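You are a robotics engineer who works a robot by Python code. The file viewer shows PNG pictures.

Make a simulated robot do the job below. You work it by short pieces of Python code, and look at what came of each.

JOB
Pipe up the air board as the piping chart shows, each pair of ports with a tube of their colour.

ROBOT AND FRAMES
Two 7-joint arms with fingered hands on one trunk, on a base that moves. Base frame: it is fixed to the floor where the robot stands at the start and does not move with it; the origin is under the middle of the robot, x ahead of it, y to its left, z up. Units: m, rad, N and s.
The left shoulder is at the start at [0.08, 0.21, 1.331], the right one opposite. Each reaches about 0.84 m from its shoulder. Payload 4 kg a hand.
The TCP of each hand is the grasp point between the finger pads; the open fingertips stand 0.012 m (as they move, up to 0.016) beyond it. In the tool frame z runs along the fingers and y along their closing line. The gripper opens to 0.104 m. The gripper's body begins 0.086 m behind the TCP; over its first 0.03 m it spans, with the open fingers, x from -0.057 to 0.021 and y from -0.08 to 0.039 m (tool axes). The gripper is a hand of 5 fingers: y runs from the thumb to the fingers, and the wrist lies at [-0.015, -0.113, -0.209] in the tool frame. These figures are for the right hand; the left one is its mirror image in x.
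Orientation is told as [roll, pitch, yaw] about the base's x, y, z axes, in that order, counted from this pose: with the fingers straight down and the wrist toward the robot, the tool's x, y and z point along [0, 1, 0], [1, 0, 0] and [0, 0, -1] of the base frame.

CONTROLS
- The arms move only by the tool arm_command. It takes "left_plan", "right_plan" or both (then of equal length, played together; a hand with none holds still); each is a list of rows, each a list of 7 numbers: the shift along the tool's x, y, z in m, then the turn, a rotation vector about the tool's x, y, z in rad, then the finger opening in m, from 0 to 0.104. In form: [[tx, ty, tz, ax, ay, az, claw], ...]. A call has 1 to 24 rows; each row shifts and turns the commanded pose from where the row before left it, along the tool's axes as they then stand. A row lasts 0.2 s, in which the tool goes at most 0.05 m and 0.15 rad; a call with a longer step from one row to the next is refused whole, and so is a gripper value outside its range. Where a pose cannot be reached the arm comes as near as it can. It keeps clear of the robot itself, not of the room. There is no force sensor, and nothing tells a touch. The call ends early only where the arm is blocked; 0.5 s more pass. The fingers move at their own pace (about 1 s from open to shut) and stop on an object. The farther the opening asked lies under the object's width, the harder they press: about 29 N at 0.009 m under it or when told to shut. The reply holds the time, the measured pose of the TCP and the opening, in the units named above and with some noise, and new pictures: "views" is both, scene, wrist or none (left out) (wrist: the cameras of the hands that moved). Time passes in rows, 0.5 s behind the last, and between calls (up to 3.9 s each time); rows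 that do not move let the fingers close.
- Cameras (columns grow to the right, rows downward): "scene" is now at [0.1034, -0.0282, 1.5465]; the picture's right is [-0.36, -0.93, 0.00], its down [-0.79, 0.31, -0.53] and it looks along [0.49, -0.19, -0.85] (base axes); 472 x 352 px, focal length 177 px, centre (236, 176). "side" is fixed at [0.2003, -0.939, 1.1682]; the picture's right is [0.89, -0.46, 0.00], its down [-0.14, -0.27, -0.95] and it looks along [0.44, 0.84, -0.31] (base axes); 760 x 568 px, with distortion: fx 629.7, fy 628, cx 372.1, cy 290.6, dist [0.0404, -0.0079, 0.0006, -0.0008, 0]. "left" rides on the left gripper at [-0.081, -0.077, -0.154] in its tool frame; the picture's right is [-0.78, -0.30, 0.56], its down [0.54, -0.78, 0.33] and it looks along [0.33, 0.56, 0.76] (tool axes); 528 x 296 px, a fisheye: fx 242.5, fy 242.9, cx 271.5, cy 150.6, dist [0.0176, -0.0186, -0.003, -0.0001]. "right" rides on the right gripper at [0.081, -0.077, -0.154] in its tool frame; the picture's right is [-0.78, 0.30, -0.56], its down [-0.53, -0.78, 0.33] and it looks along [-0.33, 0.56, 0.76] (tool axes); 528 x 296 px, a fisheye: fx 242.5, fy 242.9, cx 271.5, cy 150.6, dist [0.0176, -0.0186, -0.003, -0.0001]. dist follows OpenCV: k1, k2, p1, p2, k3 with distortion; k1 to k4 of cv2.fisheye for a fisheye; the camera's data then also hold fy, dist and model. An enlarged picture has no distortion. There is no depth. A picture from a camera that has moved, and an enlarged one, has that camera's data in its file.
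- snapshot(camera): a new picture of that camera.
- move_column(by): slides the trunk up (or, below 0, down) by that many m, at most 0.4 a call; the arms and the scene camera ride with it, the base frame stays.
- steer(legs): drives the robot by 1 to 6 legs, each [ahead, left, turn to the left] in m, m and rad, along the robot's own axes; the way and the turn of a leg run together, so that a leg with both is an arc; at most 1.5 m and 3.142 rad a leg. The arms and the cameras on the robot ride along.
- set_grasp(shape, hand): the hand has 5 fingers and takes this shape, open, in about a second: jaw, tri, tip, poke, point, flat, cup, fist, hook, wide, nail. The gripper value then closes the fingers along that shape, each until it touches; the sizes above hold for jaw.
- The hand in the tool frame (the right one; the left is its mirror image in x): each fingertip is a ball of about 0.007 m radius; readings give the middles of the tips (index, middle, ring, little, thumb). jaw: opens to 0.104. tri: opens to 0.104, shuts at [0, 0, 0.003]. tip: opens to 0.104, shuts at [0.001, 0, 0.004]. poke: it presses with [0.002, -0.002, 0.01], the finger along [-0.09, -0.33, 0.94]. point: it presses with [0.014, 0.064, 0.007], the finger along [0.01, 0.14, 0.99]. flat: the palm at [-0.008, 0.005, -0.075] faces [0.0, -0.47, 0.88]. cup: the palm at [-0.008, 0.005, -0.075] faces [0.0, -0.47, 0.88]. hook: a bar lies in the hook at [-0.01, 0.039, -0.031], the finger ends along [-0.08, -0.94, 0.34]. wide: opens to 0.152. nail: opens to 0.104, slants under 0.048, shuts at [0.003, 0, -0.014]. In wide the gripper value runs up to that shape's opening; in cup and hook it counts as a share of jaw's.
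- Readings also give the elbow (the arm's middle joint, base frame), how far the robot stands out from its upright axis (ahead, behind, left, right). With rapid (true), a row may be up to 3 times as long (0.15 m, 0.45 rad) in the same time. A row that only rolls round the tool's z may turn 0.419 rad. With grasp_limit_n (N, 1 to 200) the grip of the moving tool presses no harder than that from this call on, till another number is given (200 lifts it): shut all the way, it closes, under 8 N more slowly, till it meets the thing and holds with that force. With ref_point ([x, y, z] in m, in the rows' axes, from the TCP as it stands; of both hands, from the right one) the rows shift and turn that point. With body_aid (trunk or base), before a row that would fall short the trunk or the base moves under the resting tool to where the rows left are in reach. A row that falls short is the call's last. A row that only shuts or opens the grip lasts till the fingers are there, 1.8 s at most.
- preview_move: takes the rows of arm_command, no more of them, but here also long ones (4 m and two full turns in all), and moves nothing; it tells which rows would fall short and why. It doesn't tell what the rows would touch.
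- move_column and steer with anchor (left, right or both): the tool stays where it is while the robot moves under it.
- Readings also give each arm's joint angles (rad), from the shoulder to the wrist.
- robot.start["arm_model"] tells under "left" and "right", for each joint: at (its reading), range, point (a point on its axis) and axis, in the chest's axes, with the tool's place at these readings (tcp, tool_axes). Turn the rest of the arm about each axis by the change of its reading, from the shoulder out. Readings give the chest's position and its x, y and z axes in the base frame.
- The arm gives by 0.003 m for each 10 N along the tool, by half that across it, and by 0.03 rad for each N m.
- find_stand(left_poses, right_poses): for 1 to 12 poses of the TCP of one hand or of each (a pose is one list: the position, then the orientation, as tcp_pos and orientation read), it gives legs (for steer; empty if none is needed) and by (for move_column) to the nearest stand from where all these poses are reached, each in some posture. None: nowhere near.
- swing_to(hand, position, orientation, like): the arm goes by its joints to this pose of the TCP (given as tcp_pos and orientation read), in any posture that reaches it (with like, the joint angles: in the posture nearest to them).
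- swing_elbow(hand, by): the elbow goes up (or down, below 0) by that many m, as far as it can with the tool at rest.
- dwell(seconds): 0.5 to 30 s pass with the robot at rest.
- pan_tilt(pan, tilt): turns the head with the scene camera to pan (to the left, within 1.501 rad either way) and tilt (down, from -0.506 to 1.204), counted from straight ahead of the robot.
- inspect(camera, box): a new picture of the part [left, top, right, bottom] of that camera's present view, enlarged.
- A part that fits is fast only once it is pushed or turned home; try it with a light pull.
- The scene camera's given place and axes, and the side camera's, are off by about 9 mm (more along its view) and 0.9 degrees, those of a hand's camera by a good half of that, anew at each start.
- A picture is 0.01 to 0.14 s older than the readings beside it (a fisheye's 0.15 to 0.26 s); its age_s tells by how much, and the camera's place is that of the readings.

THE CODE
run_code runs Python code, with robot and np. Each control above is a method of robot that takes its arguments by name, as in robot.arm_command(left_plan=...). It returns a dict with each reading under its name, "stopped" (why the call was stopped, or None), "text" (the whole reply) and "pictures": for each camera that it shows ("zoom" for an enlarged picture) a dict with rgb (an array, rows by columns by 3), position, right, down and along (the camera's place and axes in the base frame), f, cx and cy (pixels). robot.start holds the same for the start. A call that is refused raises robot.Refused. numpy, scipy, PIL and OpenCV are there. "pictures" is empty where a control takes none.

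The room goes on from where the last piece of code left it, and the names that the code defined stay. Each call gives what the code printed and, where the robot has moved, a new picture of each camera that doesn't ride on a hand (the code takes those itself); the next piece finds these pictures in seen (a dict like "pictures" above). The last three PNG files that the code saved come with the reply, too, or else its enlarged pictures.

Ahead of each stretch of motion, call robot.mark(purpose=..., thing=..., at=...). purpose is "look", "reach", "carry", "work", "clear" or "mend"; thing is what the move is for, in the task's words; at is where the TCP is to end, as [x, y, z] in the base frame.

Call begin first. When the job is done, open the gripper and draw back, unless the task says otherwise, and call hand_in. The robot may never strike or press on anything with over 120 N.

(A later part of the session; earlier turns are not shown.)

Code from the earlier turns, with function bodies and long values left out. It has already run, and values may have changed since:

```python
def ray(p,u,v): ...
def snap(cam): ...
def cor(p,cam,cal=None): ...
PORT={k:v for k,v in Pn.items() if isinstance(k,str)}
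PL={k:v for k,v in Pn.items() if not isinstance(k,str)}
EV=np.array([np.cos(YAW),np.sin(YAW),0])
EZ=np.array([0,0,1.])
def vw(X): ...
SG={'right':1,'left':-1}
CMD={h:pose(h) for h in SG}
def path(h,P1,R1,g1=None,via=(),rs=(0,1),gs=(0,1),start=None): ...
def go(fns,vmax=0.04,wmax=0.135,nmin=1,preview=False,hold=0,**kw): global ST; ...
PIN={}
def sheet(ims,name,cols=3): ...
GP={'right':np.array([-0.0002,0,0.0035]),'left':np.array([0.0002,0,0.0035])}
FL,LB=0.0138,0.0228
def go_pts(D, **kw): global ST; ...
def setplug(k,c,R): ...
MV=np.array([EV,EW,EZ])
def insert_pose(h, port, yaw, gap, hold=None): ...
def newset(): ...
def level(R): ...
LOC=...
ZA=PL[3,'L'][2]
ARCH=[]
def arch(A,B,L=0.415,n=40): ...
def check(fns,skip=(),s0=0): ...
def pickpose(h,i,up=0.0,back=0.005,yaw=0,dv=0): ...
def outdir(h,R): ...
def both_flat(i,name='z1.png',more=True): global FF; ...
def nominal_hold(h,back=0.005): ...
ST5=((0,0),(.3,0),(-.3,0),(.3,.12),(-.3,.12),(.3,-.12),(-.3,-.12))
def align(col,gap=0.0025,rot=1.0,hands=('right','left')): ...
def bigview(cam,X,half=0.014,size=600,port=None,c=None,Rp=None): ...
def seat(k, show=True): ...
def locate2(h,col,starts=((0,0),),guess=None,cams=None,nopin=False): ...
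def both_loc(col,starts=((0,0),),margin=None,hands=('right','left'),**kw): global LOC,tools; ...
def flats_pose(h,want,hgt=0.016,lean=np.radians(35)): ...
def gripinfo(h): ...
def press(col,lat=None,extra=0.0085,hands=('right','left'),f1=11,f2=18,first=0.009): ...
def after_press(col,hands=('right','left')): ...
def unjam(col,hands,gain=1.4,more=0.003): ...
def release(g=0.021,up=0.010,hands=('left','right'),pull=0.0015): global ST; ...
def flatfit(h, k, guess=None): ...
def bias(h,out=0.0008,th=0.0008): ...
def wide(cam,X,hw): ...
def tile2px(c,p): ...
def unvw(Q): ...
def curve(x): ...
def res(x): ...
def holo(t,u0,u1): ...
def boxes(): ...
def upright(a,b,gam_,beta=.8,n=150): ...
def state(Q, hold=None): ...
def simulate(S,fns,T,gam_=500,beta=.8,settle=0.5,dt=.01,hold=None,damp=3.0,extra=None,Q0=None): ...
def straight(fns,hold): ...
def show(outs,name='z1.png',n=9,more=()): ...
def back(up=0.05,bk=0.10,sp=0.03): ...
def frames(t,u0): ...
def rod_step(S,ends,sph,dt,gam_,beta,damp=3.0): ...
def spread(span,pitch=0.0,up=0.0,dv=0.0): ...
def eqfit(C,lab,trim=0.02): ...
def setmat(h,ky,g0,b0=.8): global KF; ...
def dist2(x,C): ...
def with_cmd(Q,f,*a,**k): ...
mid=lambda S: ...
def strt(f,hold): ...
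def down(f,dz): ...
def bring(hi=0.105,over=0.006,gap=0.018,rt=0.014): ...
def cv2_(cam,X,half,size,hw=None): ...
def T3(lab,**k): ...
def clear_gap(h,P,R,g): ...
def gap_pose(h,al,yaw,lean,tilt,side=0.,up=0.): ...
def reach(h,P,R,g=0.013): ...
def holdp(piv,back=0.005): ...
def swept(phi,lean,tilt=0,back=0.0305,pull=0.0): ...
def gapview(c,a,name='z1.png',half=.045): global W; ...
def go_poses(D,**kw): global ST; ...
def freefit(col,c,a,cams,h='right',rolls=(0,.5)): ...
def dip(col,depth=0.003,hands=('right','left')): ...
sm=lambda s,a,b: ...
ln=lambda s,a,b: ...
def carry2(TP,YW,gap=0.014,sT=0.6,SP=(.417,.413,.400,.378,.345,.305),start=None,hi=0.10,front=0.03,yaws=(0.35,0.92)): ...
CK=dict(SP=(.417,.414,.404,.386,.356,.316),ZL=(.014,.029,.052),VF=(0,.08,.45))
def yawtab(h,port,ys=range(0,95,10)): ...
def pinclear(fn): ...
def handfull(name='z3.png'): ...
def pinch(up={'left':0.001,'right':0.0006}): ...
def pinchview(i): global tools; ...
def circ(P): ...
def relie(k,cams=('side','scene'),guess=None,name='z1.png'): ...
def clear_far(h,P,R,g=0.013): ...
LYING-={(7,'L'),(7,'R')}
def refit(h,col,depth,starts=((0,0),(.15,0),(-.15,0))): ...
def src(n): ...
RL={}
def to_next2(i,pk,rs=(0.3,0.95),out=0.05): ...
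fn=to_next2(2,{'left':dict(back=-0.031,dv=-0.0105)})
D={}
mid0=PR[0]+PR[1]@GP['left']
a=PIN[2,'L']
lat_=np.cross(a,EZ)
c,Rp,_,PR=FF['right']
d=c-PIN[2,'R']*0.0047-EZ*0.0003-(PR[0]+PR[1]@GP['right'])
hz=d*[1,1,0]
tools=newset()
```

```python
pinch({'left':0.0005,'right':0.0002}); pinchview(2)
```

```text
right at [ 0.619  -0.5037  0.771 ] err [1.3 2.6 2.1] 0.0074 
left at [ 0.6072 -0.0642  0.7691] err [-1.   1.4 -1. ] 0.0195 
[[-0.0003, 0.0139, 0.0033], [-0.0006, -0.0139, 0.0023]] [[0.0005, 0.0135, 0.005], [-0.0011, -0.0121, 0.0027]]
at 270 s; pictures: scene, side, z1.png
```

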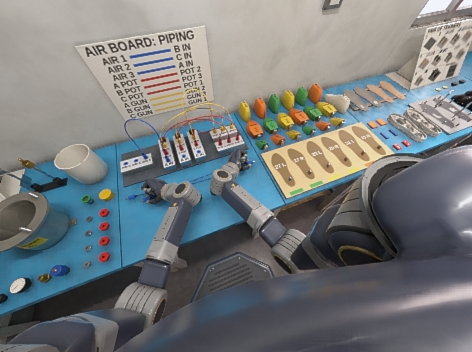

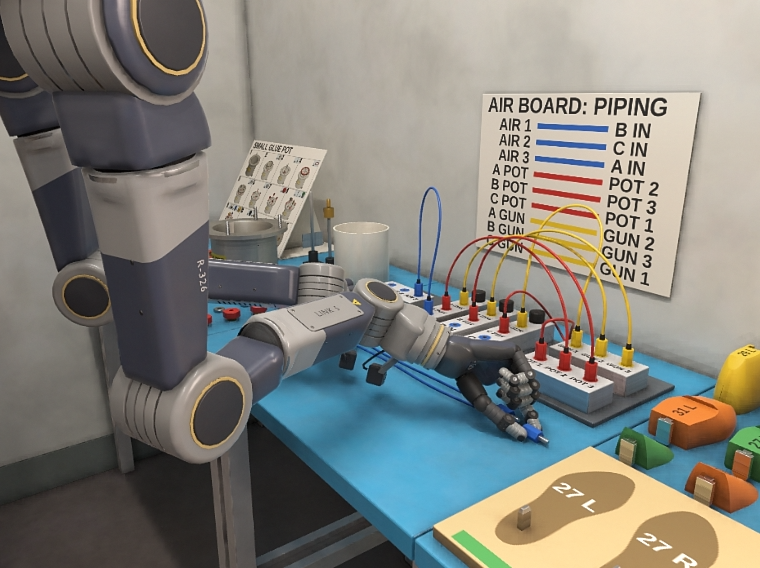

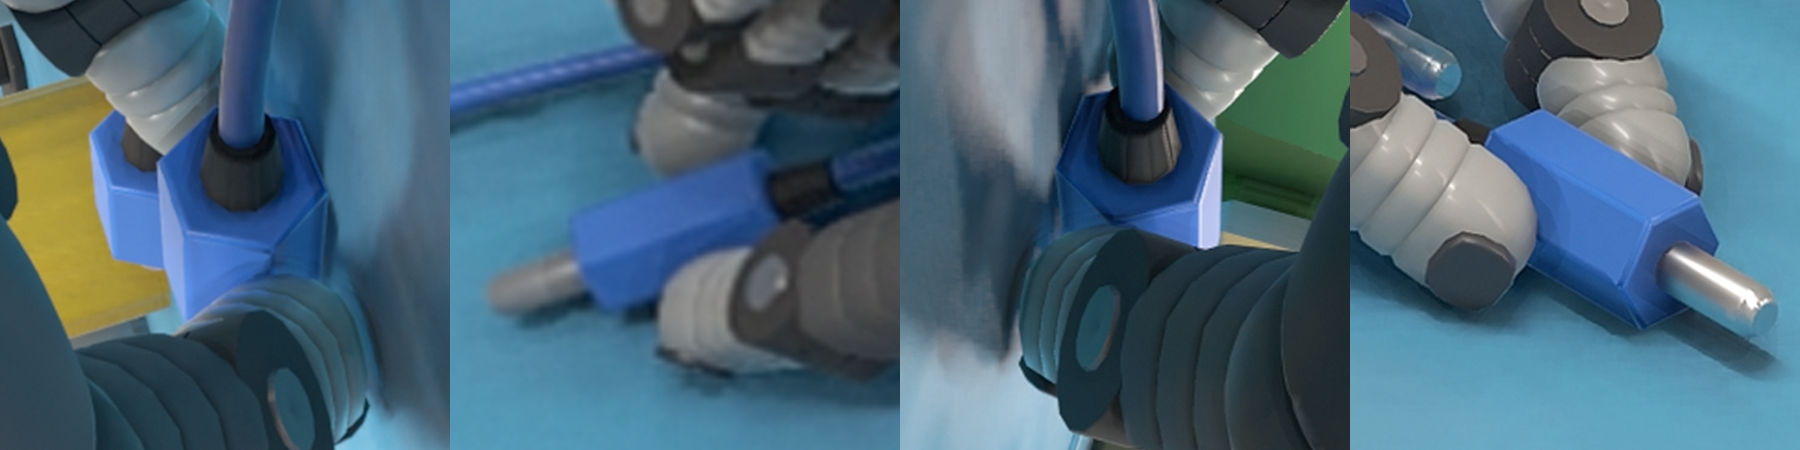

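```python
LYING-={(2,'L'),(2,'R')}
TP={'left':'AIR2','right':'CIN'}; YW={'left':np.radians(20),'right':np.radians(30)}
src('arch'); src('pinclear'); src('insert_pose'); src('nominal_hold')
print({k:np.round(vw(PORT[k]),3) for k in ['APOT','BPOT','CPOT','AGUN','BGUN','CGUN']})
def trace(fn,ss=np.linspace(0,1,21)):
    for s in ss:
        o=[]
        for h in('left','right'):
            P,R,g=fn[h](s); o+=[np.round(vw(P),3),np.round(vw(R[:,2]),2)]
        print('%.2f'%s,*o,'span %.3f'%np.linalg.norm(fn['left'](s)[0]-fn['right'](s)[0]))
fn=carry2(TP,YW,yaws=(0.3,0.85),**CK); trace(fn)
A=np.array([vw(x) for x in ARCH[6]]); print(np.round(A[::3],3))
```

```text
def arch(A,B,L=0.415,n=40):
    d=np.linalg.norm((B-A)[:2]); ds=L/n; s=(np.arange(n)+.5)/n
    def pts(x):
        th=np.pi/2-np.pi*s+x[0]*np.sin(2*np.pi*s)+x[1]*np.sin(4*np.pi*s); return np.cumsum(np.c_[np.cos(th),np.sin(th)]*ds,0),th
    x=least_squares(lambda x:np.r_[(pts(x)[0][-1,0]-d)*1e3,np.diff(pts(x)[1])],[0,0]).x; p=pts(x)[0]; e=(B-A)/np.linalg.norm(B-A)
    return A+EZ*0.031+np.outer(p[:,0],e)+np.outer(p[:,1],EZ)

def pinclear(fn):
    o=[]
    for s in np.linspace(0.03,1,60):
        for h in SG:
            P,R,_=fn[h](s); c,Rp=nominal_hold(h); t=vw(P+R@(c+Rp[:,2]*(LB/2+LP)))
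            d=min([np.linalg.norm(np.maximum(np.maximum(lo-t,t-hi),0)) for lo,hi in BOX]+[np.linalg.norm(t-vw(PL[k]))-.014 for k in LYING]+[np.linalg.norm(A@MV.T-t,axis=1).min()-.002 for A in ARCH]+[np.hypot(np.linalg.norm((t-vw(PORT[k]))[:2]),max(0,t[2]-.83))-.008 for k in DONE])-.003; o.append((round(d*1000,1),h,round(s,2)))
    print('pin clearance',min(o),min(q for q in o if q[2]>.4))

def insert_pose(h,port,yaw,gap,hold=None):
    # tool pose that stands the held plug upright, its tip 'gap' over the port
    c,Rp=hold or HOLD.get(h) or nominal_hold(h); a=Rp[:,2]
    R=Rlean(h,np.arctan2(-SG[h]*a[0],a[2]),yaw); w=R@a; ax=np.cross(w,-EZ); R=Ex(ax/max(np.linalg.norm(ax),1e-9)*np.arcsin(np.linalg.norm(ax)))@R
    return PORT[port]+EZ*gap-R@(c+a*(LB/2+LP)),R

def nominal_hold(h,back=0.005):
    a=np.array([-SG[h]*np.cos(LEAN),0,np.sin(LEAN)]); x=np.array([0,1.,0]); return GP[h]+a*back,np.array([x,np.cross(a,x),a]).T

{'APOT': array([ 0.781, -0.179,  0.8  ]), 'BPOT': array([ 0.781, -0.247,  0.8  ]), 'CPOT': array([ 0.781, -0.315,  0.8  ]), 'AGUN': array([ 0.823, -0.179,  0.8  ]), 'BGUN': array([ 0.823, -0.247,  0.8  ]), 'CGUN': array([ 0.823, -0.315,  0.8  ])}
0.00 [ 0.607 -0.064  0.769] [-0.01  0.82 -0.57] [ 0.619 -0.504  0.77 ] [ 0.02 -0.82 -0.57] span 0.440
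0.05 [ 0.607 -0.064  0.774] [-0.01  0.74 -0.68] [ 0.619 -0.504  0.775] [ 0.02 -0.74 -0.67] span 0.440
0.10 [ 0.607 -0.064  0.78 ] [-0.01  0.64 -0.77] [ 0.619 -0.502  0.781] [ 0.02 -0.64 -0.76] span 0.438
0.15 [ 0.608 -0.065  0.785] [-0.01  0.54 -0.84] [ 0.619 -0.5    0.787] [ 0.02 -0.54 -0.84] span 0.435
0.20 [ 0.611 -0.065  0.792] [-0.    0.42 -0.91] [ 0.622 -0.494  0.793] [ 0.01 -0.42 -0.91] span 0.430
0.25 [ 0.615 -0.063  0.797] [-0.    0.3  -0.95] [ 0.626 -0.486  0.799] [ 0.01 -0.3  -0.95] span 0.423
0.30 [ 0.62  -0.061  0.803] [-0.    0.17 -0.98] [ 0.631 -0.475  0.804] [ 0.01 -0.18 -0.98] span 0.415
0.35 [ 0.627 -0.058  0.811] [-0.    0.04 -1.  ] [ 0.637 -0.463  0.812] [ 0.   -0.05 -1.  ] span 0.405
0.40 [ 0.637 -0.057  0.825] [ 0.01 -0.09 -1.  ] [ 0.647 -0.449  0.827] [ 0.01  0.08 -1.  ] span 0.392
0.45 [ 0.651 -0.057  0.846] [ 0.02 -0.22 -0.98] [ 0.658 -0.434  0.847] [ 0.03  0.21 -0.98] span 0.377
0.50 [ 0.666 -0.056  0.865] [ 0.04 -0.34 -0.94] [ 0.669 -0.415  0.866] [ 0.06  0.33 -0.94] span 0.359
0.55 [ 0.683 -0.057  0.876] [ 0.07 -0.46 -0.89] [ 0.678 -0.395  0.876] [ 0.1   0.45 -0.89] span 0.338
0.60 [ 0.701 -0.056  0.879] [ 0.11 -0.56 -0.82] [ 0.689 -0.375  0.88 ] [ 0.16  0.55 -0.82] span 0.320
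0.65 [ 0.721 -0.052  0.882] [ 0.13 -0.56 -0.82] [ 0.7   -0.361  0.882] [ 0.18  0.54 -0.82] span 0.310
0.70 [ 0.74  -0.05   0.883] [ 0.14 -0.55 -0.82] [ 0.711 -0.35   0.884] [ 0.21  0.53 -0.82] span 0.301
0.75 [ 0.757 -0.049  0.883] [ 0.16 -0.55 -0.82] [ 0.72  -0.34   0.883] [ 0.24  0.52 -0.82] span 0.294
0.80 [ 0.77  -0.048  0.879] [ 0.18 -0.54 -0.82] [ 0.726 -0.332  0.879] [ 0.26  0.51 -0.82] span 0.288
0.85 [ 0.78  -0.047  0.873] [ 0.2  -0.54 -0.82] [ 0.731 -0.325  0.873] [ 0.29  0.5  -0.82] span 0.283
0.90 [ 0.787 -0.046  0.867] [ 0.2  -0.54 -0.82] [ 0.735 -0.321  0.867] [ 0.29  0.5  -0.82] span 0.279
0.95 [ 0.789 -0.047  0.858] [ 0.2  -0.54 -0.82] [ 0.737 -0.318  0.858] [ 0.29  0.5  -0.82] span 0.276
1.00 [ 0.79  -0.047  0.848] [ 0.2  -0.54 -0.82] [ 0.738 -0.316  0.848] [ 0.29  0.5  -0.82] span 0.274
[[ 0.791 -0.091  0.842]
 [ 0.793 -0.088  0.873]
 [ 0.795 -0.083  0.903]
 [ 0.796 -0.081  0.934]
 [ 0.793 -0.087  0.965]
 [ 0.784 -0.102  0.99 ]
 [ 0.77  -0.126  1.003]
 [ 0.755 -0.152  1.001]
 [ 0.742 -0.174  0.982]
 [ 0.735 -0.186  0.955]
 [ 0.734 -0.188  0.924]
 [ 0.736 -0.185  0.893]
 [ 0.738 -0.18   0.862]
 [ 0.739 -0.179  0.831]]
at 270 s; pictures: none, as the robot has not moved
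```

```python
b=cor(snap('side'),'side'); o,d=ray(b,432,188); T=ARCH[6][np.argmax(ARCH[6][:,2])]; t=(T-o)[:2]@d[:2]/(d[:2]@d[:2]); print('top seen',vw(o+d*t),'model',vw(T))
def cross(fn,ss=np.linspace(.6,1,9)):
    for s in ss:
        Q=[]
        for h in('left','right'):
            P,R,_=fn[h](s); c,Rp=nominal_hold(h); Q.append(P+R@(c+Rp[:,2]*(LB/2)))
        A=arch(Q[0],Q[1]); Av=A@MV.T; j=np.argmin(abs(Av[:,1]+0.175)+(Av[:,2]<0.9)); 
        print('%.2f'%s,'plugs',np.round(vw(Q[0]),3),np.round(vw(Q[1]),3),'tube at w-.175',np.round(Av[j],3),[round(np.linalg.norm(A[:,None]-B[None],axis=2).min(),3) for B in ARCH[3:]])
for hi,front,gap in [(0.04,0.04,0.011),(0.03,0.05,0.011)]:
    fn=carry2(TP,YW,yaws=(0.3,0.85),hi=hi,front=front,gap=gap,**CK); print(hi,front); cross(fn); check(fn,s0=.05); pinclear(fn)
```

```text
top seen [ 0.7737 -0.1422  1.0094] model [ 0.765  -0.1347  1.0044]
0.04 0.04
0.60 plugs [ 0.702 -0.058  0.857] [ 0.689 -0.374  0.857] tube at w-.175 [ 0.697 -0.175  0.987] [np.float64(0.079), np.float64(0.069), np.float64(0.077), np.float64(0.045)]
0.65 plugs [ 0.721 -0.054  0.859] [ 0.7  -0.36  0.86] tube at w-.175 [ 0.713 -0.176  0.998] [np.float64(0.081), np.float64(0.059), np.float64(0.066), np.float64(0.033)]
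0.70 plugs [ 0.741 -0.052  0.861] [ 0.712 -0.348  0.861] tube at w-.175 [ 0.728 -0.18   1.006] [np.float64(0.085), np.float64(0.048), np.float64(0.056), np.float64(0.021)]
0.75 plugs [ 0.758 -0.051  0.86 ] [ 0.721 -0.339  0.861] tube at w-.175 [ 0.742 -0.174  1.01 ] [np.float64(0.076), np.float64(0.04), np.float64(0.047), np.float64(0.012)]
0.80 plugs [ 0.77  -0.049  0.857] [ 0.727 -0.33   0.857] tube at w-.175 [ 0.75 -0.18  1.01] [np.float64(0.068), np.float64(0.034), np.float64(0.042), np.float64(0.005)]
0.85 plugs [ 0.78  -0.048  0.851] [ 0.732 -0.324  0.851] tube at w-.175 [ 0.758 -0.176  1.007] [np.float64(0.061), np.float64(0.029), np.float64(0.037), np.float64(0.004)]
0.90 plugs [ 0.787 -0.048  0.845] [ 0.735 -0.319  0.844] tube at w-.175 [ 0.763 -0.174  1.002] [np.float64(0.055), np.float64(0.026), np.float64(0.034), np.float64(0.011)]
0.95 plugs [ 0.79  -0.048  0.836] [ 0.738 -0.316  0.836] tube at w-.175 [ 0.766 -0.172  0.995] [np.float64(0.051), np.float64(0.024), np.float64(0.033), np.float64(0.012)]
1.00 plugs [ 0.791 -0.049  0.825] [ 0.739 -0.314  0.825] tube at w-.175 [ 0.767 -0.171  0.986] [np.float64(0.047), np.float64(0.022), np.float64(0.031), np.float64(0.012)]
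hands apart 0.033 s=0.05 {'right': '0.0135 table s=0.05 / 0.0071 arch4 s=0.88', 'left': '0.0119 table s=0.05 / 0.0294 arch6 s=1.00'}
pin clearance (np.float64(3.8), 'left', np.float64(0.03)) (np.float64(7.9), 'right', np.float64(1.0))
0.03 0.05
0.60 plugs [ 0.702 -0.058  0.857] [ 0.689 -0.374  0.857] tube at w-.175 [ 0.697 -0.175  0.987] [np.float64(0.079), np.float64(0.069), np.float64(0.077), np.float64(0.045)]
0.65 plugs [ 0.721 -0.054  0.859] [ 0.7  -0.36  0.86] tube at w-.175 [ 0.713 -0.176  0.998] [np.float64(0.081), np.float64(0.059), np.float64(0.066), np.float64(0.033)]
0.70 plugs [ 0.741 -0.052  0.861] [ 0.712 -0.348  0.861] tube at w-.175 [ 0.728 -0.18   1.006] [np.float64(0.085), np.float64(0.048), np.float64(0.056), np.float64(0.021)]
0.75 plugs [ 0.758 -0.051  0.86 ] [ 0.721 -0.339  0.861] tube at w-.175 [ 0.742 -0.174  1.01 ] [np.float64(0.076), np.float64(0.04), np.float64(0.047), np.float64(0.012)]
0.80 plugs [ 0.77  -0.049  0.857] [ 0.727 -0.33   0.857] tube at w-.175 [ 0.75 -0.18  1.01] [np.float64(0.068), np.float64(0.034), np.float64(0.042), np.float64(0.005)]
0.85 plugs [ 0.78  -0.048  0.851] [ 0.732 -0.324  0.851] tube at w-.175 [ 0.758 -0.176  1.007] [np.float64(0.061), np.float64(0.029), np.float64(0.037), np.float64(0.004)]
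0.90 plugs [ 0.787 -0.048  0.845] [ 0.735 -0.319  0.844] tube at w-.175 [ 0.763 -0.174  1.002] [np.float64(0.055), np.float64(0.026), np.float64(0.034), np.float64(0.011)]
0.95 plugs [ 0.79  -0.048  0.836] [ 0.738 -0.316  0.836] tube at w-.175 [ 0.766 -0.172  0.995] [np.float64(0.051), np.float64(0.024), np.float64(0.033), np.float64(0.012)]
1.00 plugs [ 0.791 -0.049  0.825] [ 0.739 -0.314  0.825] tube at w-.175 [ 0.767 -0.171  0.986] [np.float64(0.047), np.float64(0.022), np.float64(0.031), np.float64(0.012)]
hands apart 0.033 s=0.05 {'right': '0.0135 table s=0.05 / 0.0071 arch4 s=0.88', 'left': '0.0119 table s=0.05 / 0.0294 arch6 s=1.00'}
pin clearance (np.float64(3.8), 'left', np.float64(0.03)) (np.float64(7.9), 'right', np.float64(1.0))
at 270 s; pictures: none, as the robot has not moved
```

```python
def lower(fn,cap=0.006,s1=0.38,s2=0.6):
    # keep the second half of the carry no more than 'cap' above its end
    out={}
    for h,f_ in fn.items():
        z1=f_(1.)[0][2]
        def g_(s,f_=f_,z1=z1):
            P,R,g=f_(s); e=P[2]-z1
            return (P if e<=0 else P-EZ*(e-cap*np.tanh(e/cap))),R,g
        out[h]=g_
    return out
for yr,ys in [(35,(0.3,0.8)),(42,(0.25,0.75)),(48,(0.25,0.75))]:
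    YW={'left':np.radians(20),'right':np.radians(yr)}
    fn=lower(carry2(TP,YW,yaws=ys,gap=0.012,**CK)); print(yr); check(fn,s0=.05); check(fn,s0=.4); pinclear(fn)
cross(fn,np.linspace(.45,1,12)); go(fn,preview=True)
```

```text
35
hands apart 0.033 s=0.05 {'right': '0.0135 table s=0.05 / 0.0179 arch4 s=0.93', 'left': '0.0119 table s=0.05 / 0.0294 arch6 s=1.00'}
hands apart 0.192 s=0.40 {'right': '0.0211 CPOT s=1.00 / 0.0178 arch4 s=0.94', 'left': '0.0290 AIR3 s=1.00 / 0.0294 arch6 s=1.00'}
pin clearance (np.float64(3.8), 'left', np.float64(0.03)) (np.float64(8.9), 'right', np.float64(1.0))
42
hands apart 0.033 s=0.05 {'right': "0.0135 table s=0.05 / 0.0191 (1, 'R') s=0.05", 'left': '0.0119 table s=0.05 / 0.0294 arch6 s=1.00'}
hands apart 0.183 s=0.40 {'right': '0.0223 CPOT s=1.00 / 0.0215 arch4 s=0.95', 'left': '0.0290 AIR3 s=1.00 / 0.0294 arch6 s=1.00'}
pin clearance (np.float64(3.8), 'left', np.float64(0.03)) (np.float64(8.9), 'right', np.float64(1.0))
48
hands apart 0.033 s=0.05 {'right': "0.0135 table s=0.05 / 0.0191 (1, 'R') s=0.05", 'left': '0.0119 table s=0.05 / 0.0294 arch6 s=1.00'}
hands apart 0.177 s=1.00 {'right': '0.0235 CPOT s=1.00 / 0.0250 arch4 s=0.95', 'left': '0.0290 AIR3 s=1.00 / 0.0294 arch6 s=1.00'}
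pin clearance (np.float64(3.8), 'left', np.float64(0.03)) (np.float64(8.9), 'right', np.float64(1.0))
0.45 plugs [ 0.649 -0.052  0.826] [ 0.655 -0.439  0.827] tube at w-.175 [ 0.651 -0.179  0.875] [np.float64(0.093), np.float64(0.094), np.float64(0.112), np.float64(0.086)]
0.50 plugs [ 0.666 -0.053  0.832] [ 0.667 -0.418  0.832] tube at w-.175 [ 0.666 -0.174  0.915] [np.float64(0.081), np.float64(0.086), np.float64(0.107), np.float64(0.068)]
0.55 plugs [ 0.683 -0.056  0.832] [ 0.677 -0.395  0.832] tube at w-.175 [ 0.681 -0.174  0.944] [np.float64(0.074), np.float64(0.082), np.float64(0.094), np.float64(0.054)]
0.60 plugs [ 0.702 -0.058  0.832] [ 0.689 -0.374  0.832] tube at w-.175 [ 0.697 -0.175  0.963] [np.float64(0.073), np.float64(0.073), np.float64(0.08), np.float64(0.04)]
0.65 plugs [ 0.721 -0.054  0.832] [ 0.7   -0.36   0.832] tube at w-.175 [ 0.713 -0.176  0.971] [np.float64(0.075), np.float64(0.061), np.float64(0.068), np.float64(0.026)]
0.70 plugs [ 0.741 -0.052  0.832] [ 0.711 -0.348  0.832] tube at w-.175 [ 0.728 -0.18   0.977] [np.float64(0.078), np.float64(0.049), np.float64(0.057), np.float64(0.012)]
0.75 plugs [ 0.758 -0.051  0.832] [ 0.721 -0.339  0.832] tube at w-.175 [ 0.742 -0.174  0.982] [np.float64(0.069), np.float64(0.04), np.float64(0.047), np.float64(0.001)]
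0.80 plugs [ 0.77  -0.049  0.832] [ 0.727 -0.33   0.832] tube at w-.175 [ 0.75  -0.18   0.986] [np.float64(0.062), np.float64(0.033), np.float64(0.042), np.float64(0.008)]
0.85 plugs [ 0.78  -0.048  0.832] [ 0.732 -0.324  0.832] tube at w-.175 [ 0.758 -0.176  0.988] [np.float64(0.056), np.float64(0.029), np.float64(0.037), np.float64(0.014)]
0.90 plugs [ 0.787 -0.048  0.832] [ 0.735 -0.319  0.832] tube at w-.175 [ 0.763 -0.174  0.99 ] [np.float64(0.052), np.float64(0.025), np.float64(0.034), np.float64(0.016)]
0.95 plugs [ 0.79  -0.048  0.832] [ 0.738 -0.316  0.832] tube at w-.175 [ 0.766 -0.172  0.991] [np.float64(0.05), np.float64(0.024), np.float64(0.032), np.float64(0.013)]
1.00 plugs [ 0.791 -0.049  0.826] [ 0.739 -0.314  0.826] tube at w-.175 [ 0.767 -0.171  0.987] [np.float64(0.047), np.float64(0.022), np.float64(0.031), np.float64(0.012)]
17 rows: every row is in reach
left fingertips at the last pose, as now bent (base frame): [[0.803, 0.069, 0.845], [0.768, 0.097, 0.886], [0.758, 0.111, 0.883], [0.751, 0.122, 0.88], [0.778, 0.057, 0.845]]
right fingertips at the last pose, as now bent (base frame): [[0.788, -0.217, 0.837], [0.75, -0.236, 0.878], [0.735, -0.247, 0.875], [0.727, -0.256, 0.874], [0.767, -0.202, 0.839]]
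at 270 s; pictures: scene, side
```

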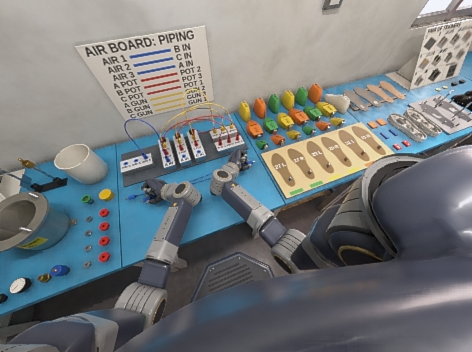

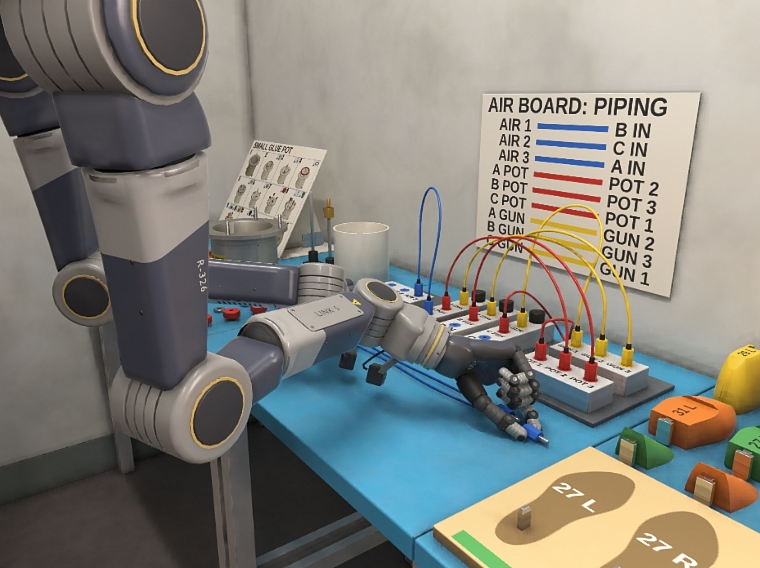

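```python
YW={'left':np.radians(20),'right':np.radians(35)}
fn=lower(carry2(TP,YW,yaws=(0.3,0.8),gap=0.012,**CK))
robot.mark(purpose='carry',thing='blue tube to AIR 2 and C IN',at=[float(x) for x in fn['right'](1.)[0]])
go(fn,hold=2)
both_loc('b',ST5)
for h in SG: gripinfo(h)
handfull()
```

```text
right 18 rows; at [ 0.7398 -0.317   0.843 ] err mm [ 2.1 -1.  -2.5] rot [ 0.001  0.011 -0.004] open 0.0062 q [-0.599, 0.44, 0.447, 1.37, -0.295, -0.923, 1.0]
left 18 rows; at [ 0.7879 -0.0476  0.849 ] err mm [-2.3 -0.4  3.3] rot [-0.     0.004 -0.002] open 0.0137 q [0.045, 0.614, 0.274, 1.108, 0.365, -1.007, 0.143]
right score 0.73 centre [-3.9 -0.5  9.5] tip [-18.5  -0.8  30.3] pivot 35.1 skew -0.8 roll -12 | world axis [-0.021  0.007 -1.   ]
   CIN tip offset mm [ 1.9 -0.8  7.7] ['right', 'left', 'side'] [[-0.7, 0.3], [-0.0, -0.2], [0.1, 0.1]]
left score 0.82 centre [ 1.2 -0.8  7.2] tip [18.3 -0.6 26. ] pivot 42.2 skew 0.6 roll 2 | world axis [-0.038  0.122 -0.992]
   AIR2 tip offset mm [-2.8  1.8 16.3] ['left', 'right', 'side', 'scene'] [[0.2, -0.0], [0.4, -0.3], [-0.1, 0.0], [-0.0, -0.0]]
right pinch 17.7 mm above the front face, outward of axis -0.8 axis at pinch over port [ 2.6 -1.  39.4]
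left pinch 15.0 mm above the front face, outward of axis 0.8 axis at pinch over port [-1.7 -1.8 45.1]
at 274 s; pictures: scene, side, z1.png, z3.png
```

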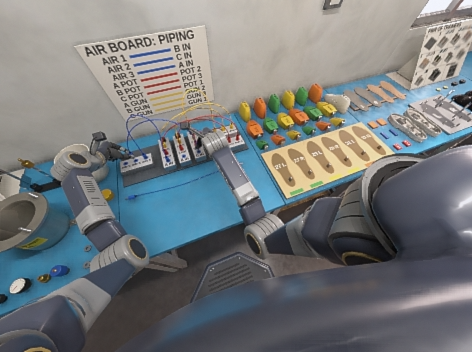

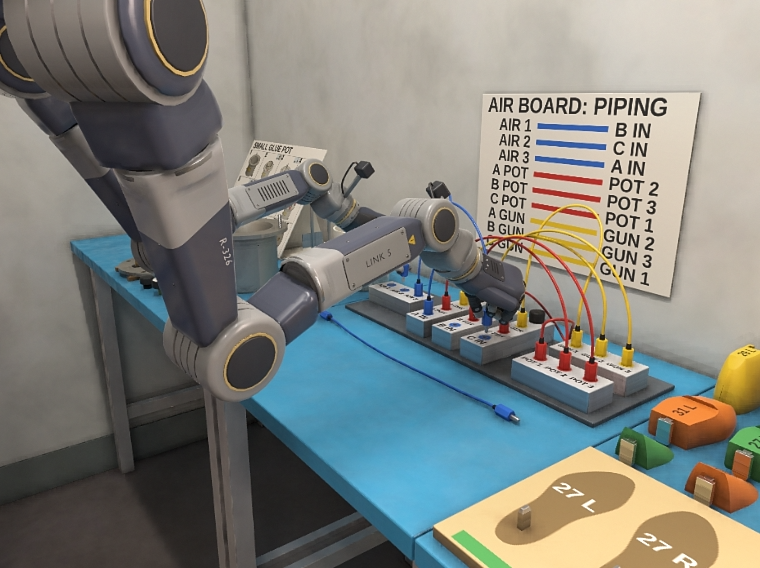

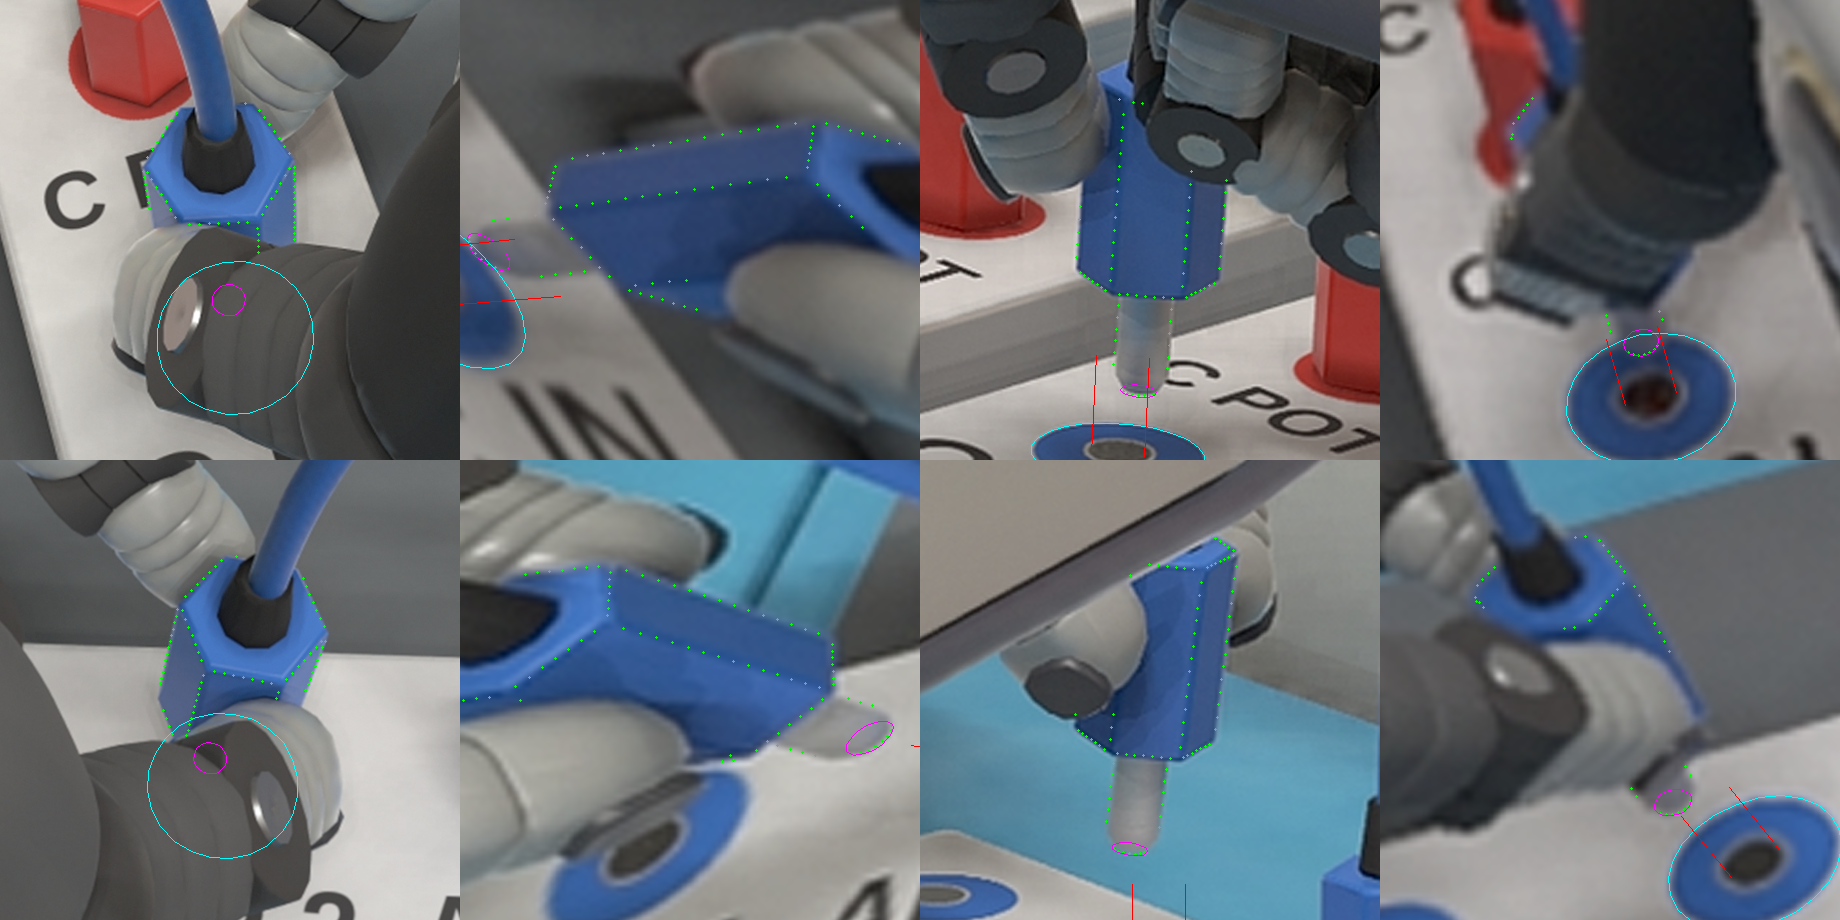

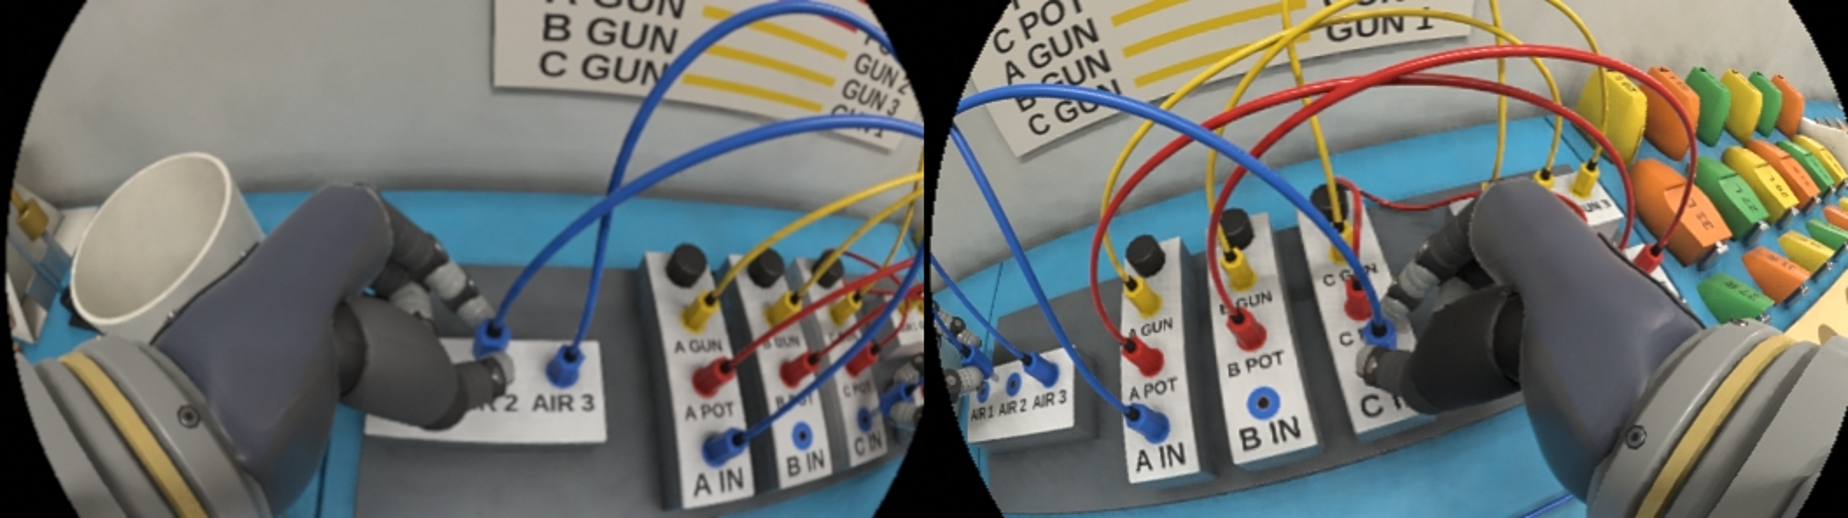

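```python
robot.mark(purpose='work',thing='blue tube plugs into AIR 2 and C IN',at=[float(x) for x in insert_pose('right','CIN',YW['right'],-0.013)[0]])
align('b',gap=0.003)
for h in SG: gripinfo(h)
```

```text
hands apart 0.197 s=0.00 {'right': '0.0184 CPOT s=0.00 / 0.0207 arch3 s=0.00', 'left': '0.0235 AIR s=1.00 / 0.0301 arch6 s=0.00'}
right 3 rows; at [ 0.7355 -0.3165  0.8369] err mm [-2.2  0.  -1.7] rot [ 0.001  0.004 -0.001] open 0.0062 q [-0.611, 0.41, 0.445, 1.375, -0.305, -0.887, 1.021]
left 3 rows; at [ 0.7925 -0.0438  0.8332] err mm [ 2.1  1.1 -1.6] rot [-0.001 -0.003  0.005] open 0.0137 q [0.075, 0.606, 0.321, 1.016, 0.541, -0.942, 0.031]
right score 0.69 centre [-3.5  0.8  9.6] tip [-18.1   0.5  30.3] pivot 35.1 skew -0.6 roll -11 | world axis [ 0.001 -0.002 -1.   ]
   CIN tip offset mm [-0.5 -0.8  1.9] ['right', 'left', 'side'] [[-1.0, -0.5], [0.6, -0.6], [-0.0, 0.2]]
left score 0.80 centre [ 0.7 -0.7  8.2] tip [17.9  0.1 26.9] pivot 42.6 skew 1.8 roll 1 | world axis [ 0.021  0.011 -1.   ]
   AIR2 tip offset mm [3.  0.  1.3] ['left', 'right', 'side', 'scene'] [[-0.2, -0.3], [0.5, -0.1], [-0.1, -0.1], [0.0, -0.0]]
right pinch 17.5 mm above the front face, outward of axis -0.5 axis at pinch over port [-0.6 -0.7 33.4]
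left pinch 15.3 mm above the front face, outward of axis 1.8 axis at pinch over port [ 2.3 -0.3 30.6]
at 275 s; pictures: scene, side, z1.png
```

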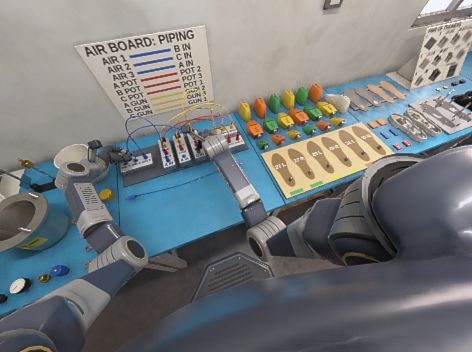

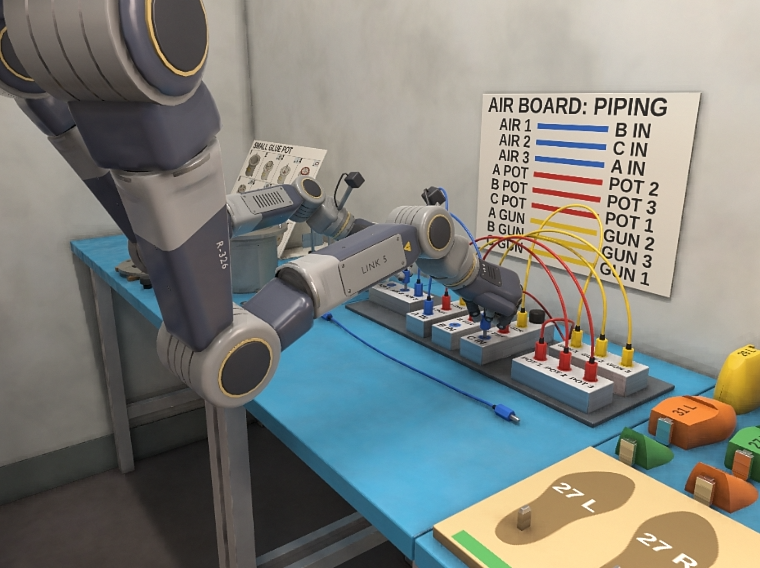

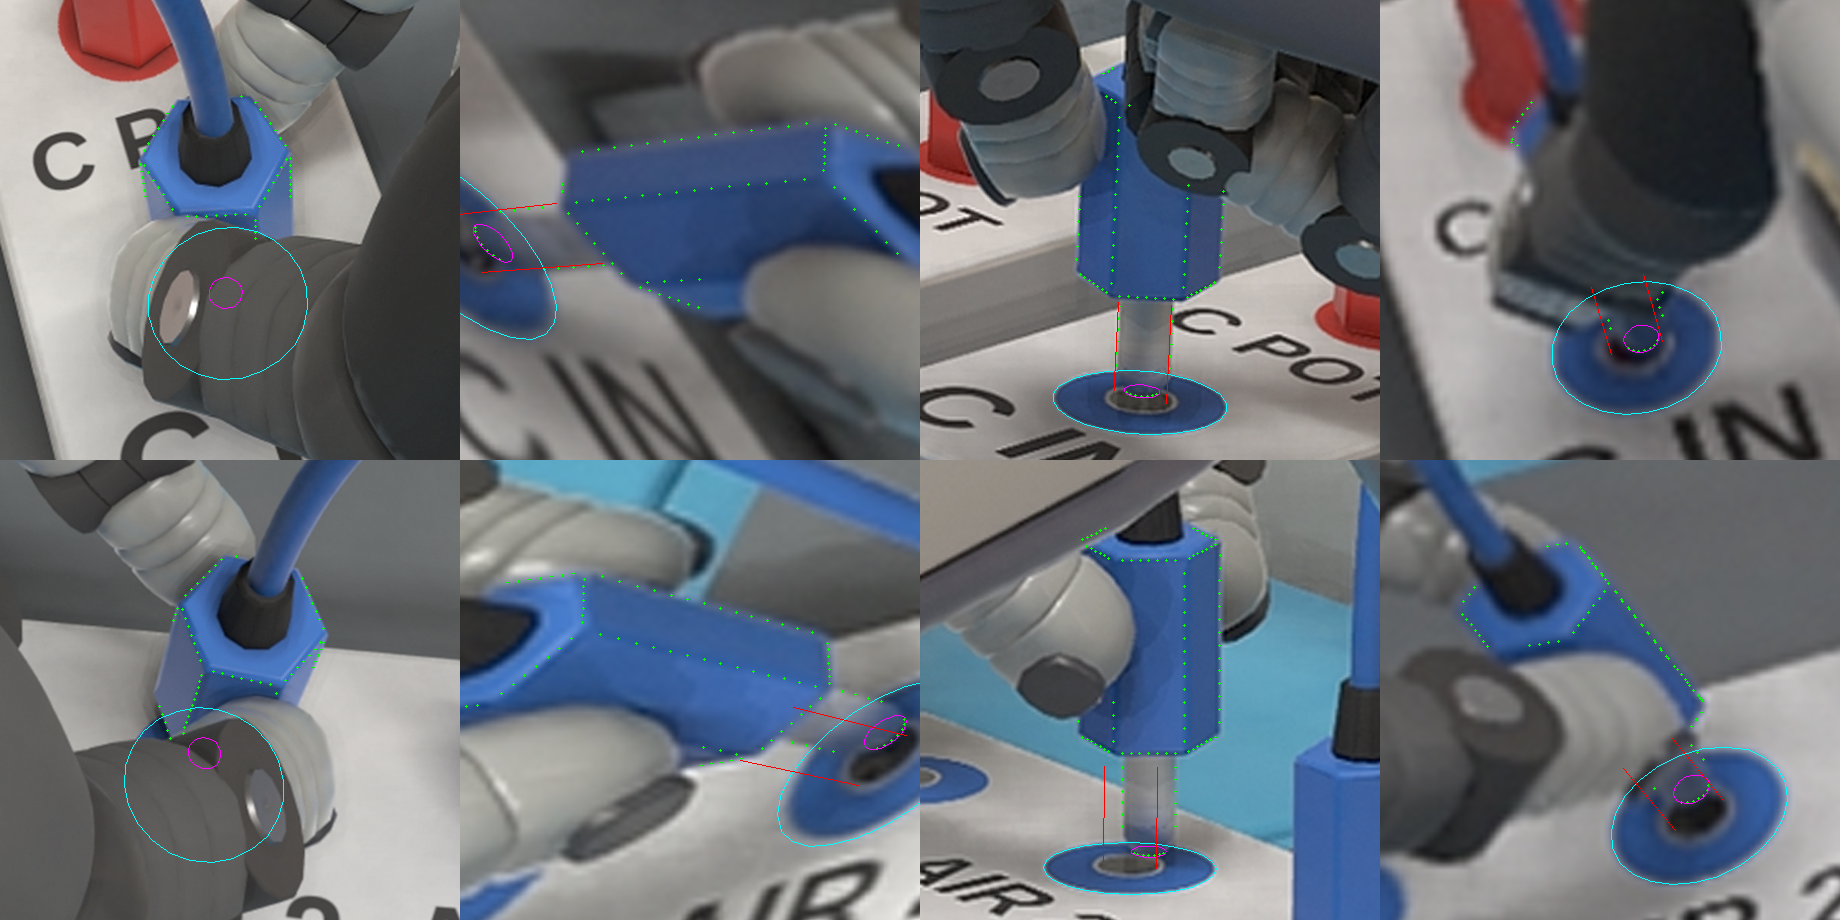

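```python
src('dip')
dip('b',0.003)
for h in SG: gripinfo(h)
```

```text
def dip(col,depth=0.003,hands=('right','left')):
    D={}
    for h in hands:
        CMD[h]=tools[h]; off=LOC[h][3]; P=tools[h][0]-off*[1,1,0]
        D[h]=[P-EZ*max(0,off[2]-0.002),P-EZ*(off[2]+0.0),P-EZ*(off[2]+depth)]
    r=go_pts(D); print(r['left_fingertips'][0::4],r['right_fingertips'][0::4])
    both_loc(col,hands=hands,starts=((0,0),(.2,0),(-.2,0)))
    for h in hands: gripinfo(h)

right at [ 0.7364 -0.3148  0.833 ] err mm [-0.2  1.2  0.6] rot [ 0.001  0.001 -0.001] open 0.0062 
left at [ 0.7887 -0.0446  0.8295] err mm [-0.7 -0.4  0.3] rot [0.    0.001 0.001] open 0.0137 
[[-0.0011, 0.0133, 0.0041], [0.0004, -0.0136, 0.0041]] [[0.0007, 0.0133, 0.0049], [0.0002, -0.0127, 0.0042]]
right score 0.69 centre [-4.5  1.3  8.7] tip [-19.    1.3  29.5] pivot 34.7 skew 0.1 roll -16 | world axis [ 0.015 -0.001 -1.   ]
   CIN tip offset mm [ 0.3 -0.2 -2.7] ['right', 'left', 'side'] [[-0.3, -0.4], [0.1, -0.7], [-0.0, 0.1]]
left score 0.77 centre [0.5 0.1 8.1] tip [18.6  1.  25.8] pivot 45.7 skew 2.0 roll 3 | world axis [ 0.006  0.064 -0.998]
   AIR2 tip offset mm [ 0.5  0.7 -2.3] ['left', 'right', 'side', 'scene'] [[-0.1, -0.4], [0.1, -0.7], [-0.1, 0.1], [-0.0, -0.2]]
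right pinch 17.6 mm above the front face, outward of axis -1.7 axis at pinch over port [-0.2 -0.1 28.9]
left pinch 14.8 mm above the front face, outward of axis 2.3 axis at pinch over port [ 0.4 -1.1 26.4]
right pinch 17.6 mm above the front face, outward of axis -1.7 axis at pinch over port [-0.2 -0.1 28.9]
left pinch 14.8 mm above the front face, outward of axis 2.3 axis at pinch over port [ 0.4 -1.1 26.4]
at 276 s; pictures: scene, side, z1.png
```

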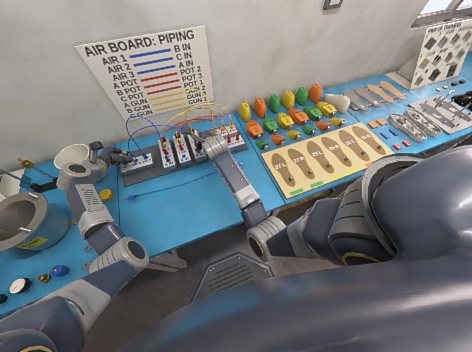

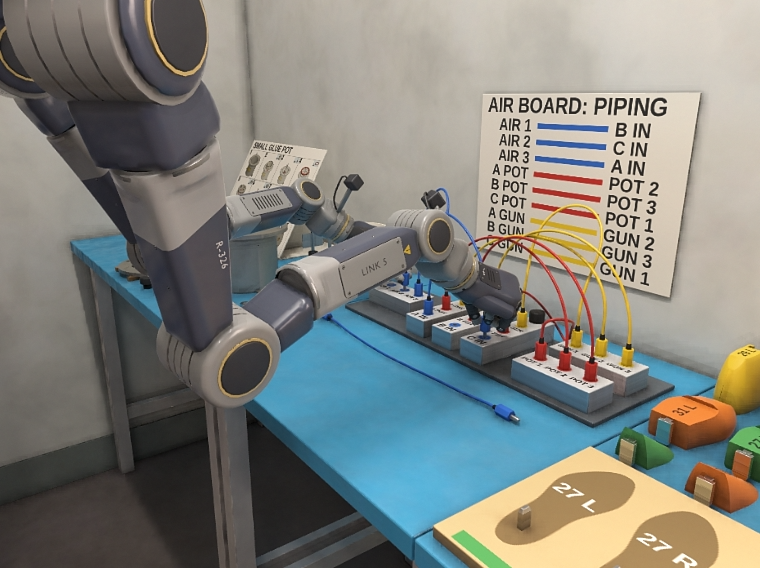

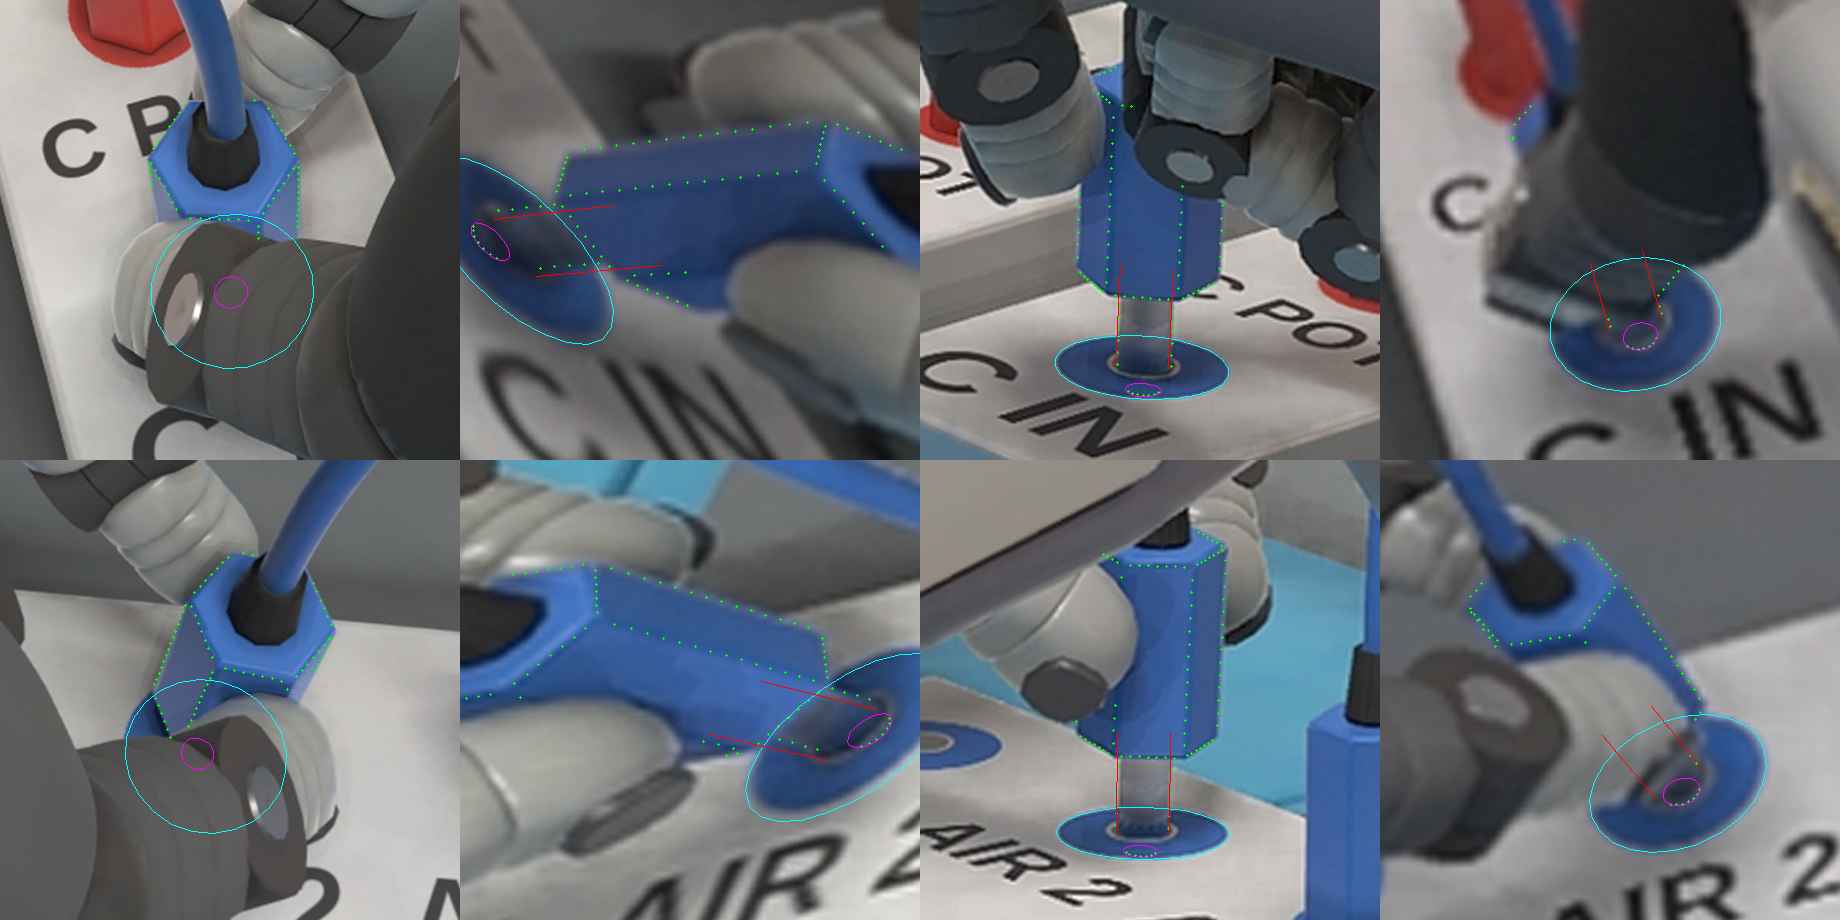

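```python
D={}
for h,(o_,t_) in {'right':(0.0006,0.0003),'left':(0.0006,0.0003)}.items():
    CMD[h]=tools[h]; L=bias(h,o_,t_); P=tools[h][0]; z=LOC[h][3][2]; print(h,np.round(vw(L)*1000,1))
    D[h]=[P+L*.7-EZ*0.001,P+L-EZ*(z+0.0045),P+L-EZ*(z+0.006)]
r=go_pts(D); print(r['left_fingertips'][0::4],r['right_fingertips'][0::4])
both_loc('b',starts=((0,0),(.2,0),(-.2,0)))
for h in SG: gripinfo(h)
```

```text
right pinch 17.6 mm above the front face, outward of axis -1.7 axis at pinch over port [-0.2 -0.1 28.9]
right [-0.4 -0.2  0. ]
left pinch 14.8 mm above the front face, outward of axis 2.3 axis at pinch over port [ 0.4 -1.1 26.4]
left [-0.9  1.6  0. ]
right at [ 0.7355 -0.3168  0.8301] err mm [-0.9 -1.7  0.9] rot [ 0.001 -0.002 -0.001] open 0.0063 
left at [ 0.7882 -0.0427  0.8261] err mm [-0.4  0.7  0.2] rot [ 0.001 -0.001  0.   ] open 0.0136 
[[-0.0011, 0.0133, 0.0041], [-0.0013, -0.0124, 0.002]] [[0.0007, 0.0133, 0.0049], [0.0001, -0.0125, 0.0031]]
right score 0.67 centre [-3.9  1.   8.7] tip [-17.4   1.4  30.2] pivot 32.0 skew 1.0 roll -16 | world axis [ 0.058  0.027 -0.998]
   CIN tip offset mm [ 0.5 -0.1 -4.4] ['right', 'left', 'side'] [[-0.3, 0.0], [-0.0, -0.3], [0.0, 0.1]]
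left score 0.75 centre [-1.6 -0.2  7.3] tip [15.8  0.9 25.8] pivot 43.2 skew 2.4 roll 8 | world axis [ 0.029  0.025 -0.999]
   AIR2 tip offset mm [ 0.5  0.4 -3.8] ['left', 'right', 'side', 'scene'] [[0.1, -0.5], [-0.0, -0.4], [-0.2, 0.1], [0.1, -0.2]]
right pinch 17.6 mm above the front face, outward of axis -1.1 axis at pinch over port [-1.3 -0.9 27.2]
left pinch 14.2 mm above the front face, outward of axis 3.2 axis at pinch over port [-0.4 -0.3 24.5]
at 277 s; pictures: scene, side, z1.png
```

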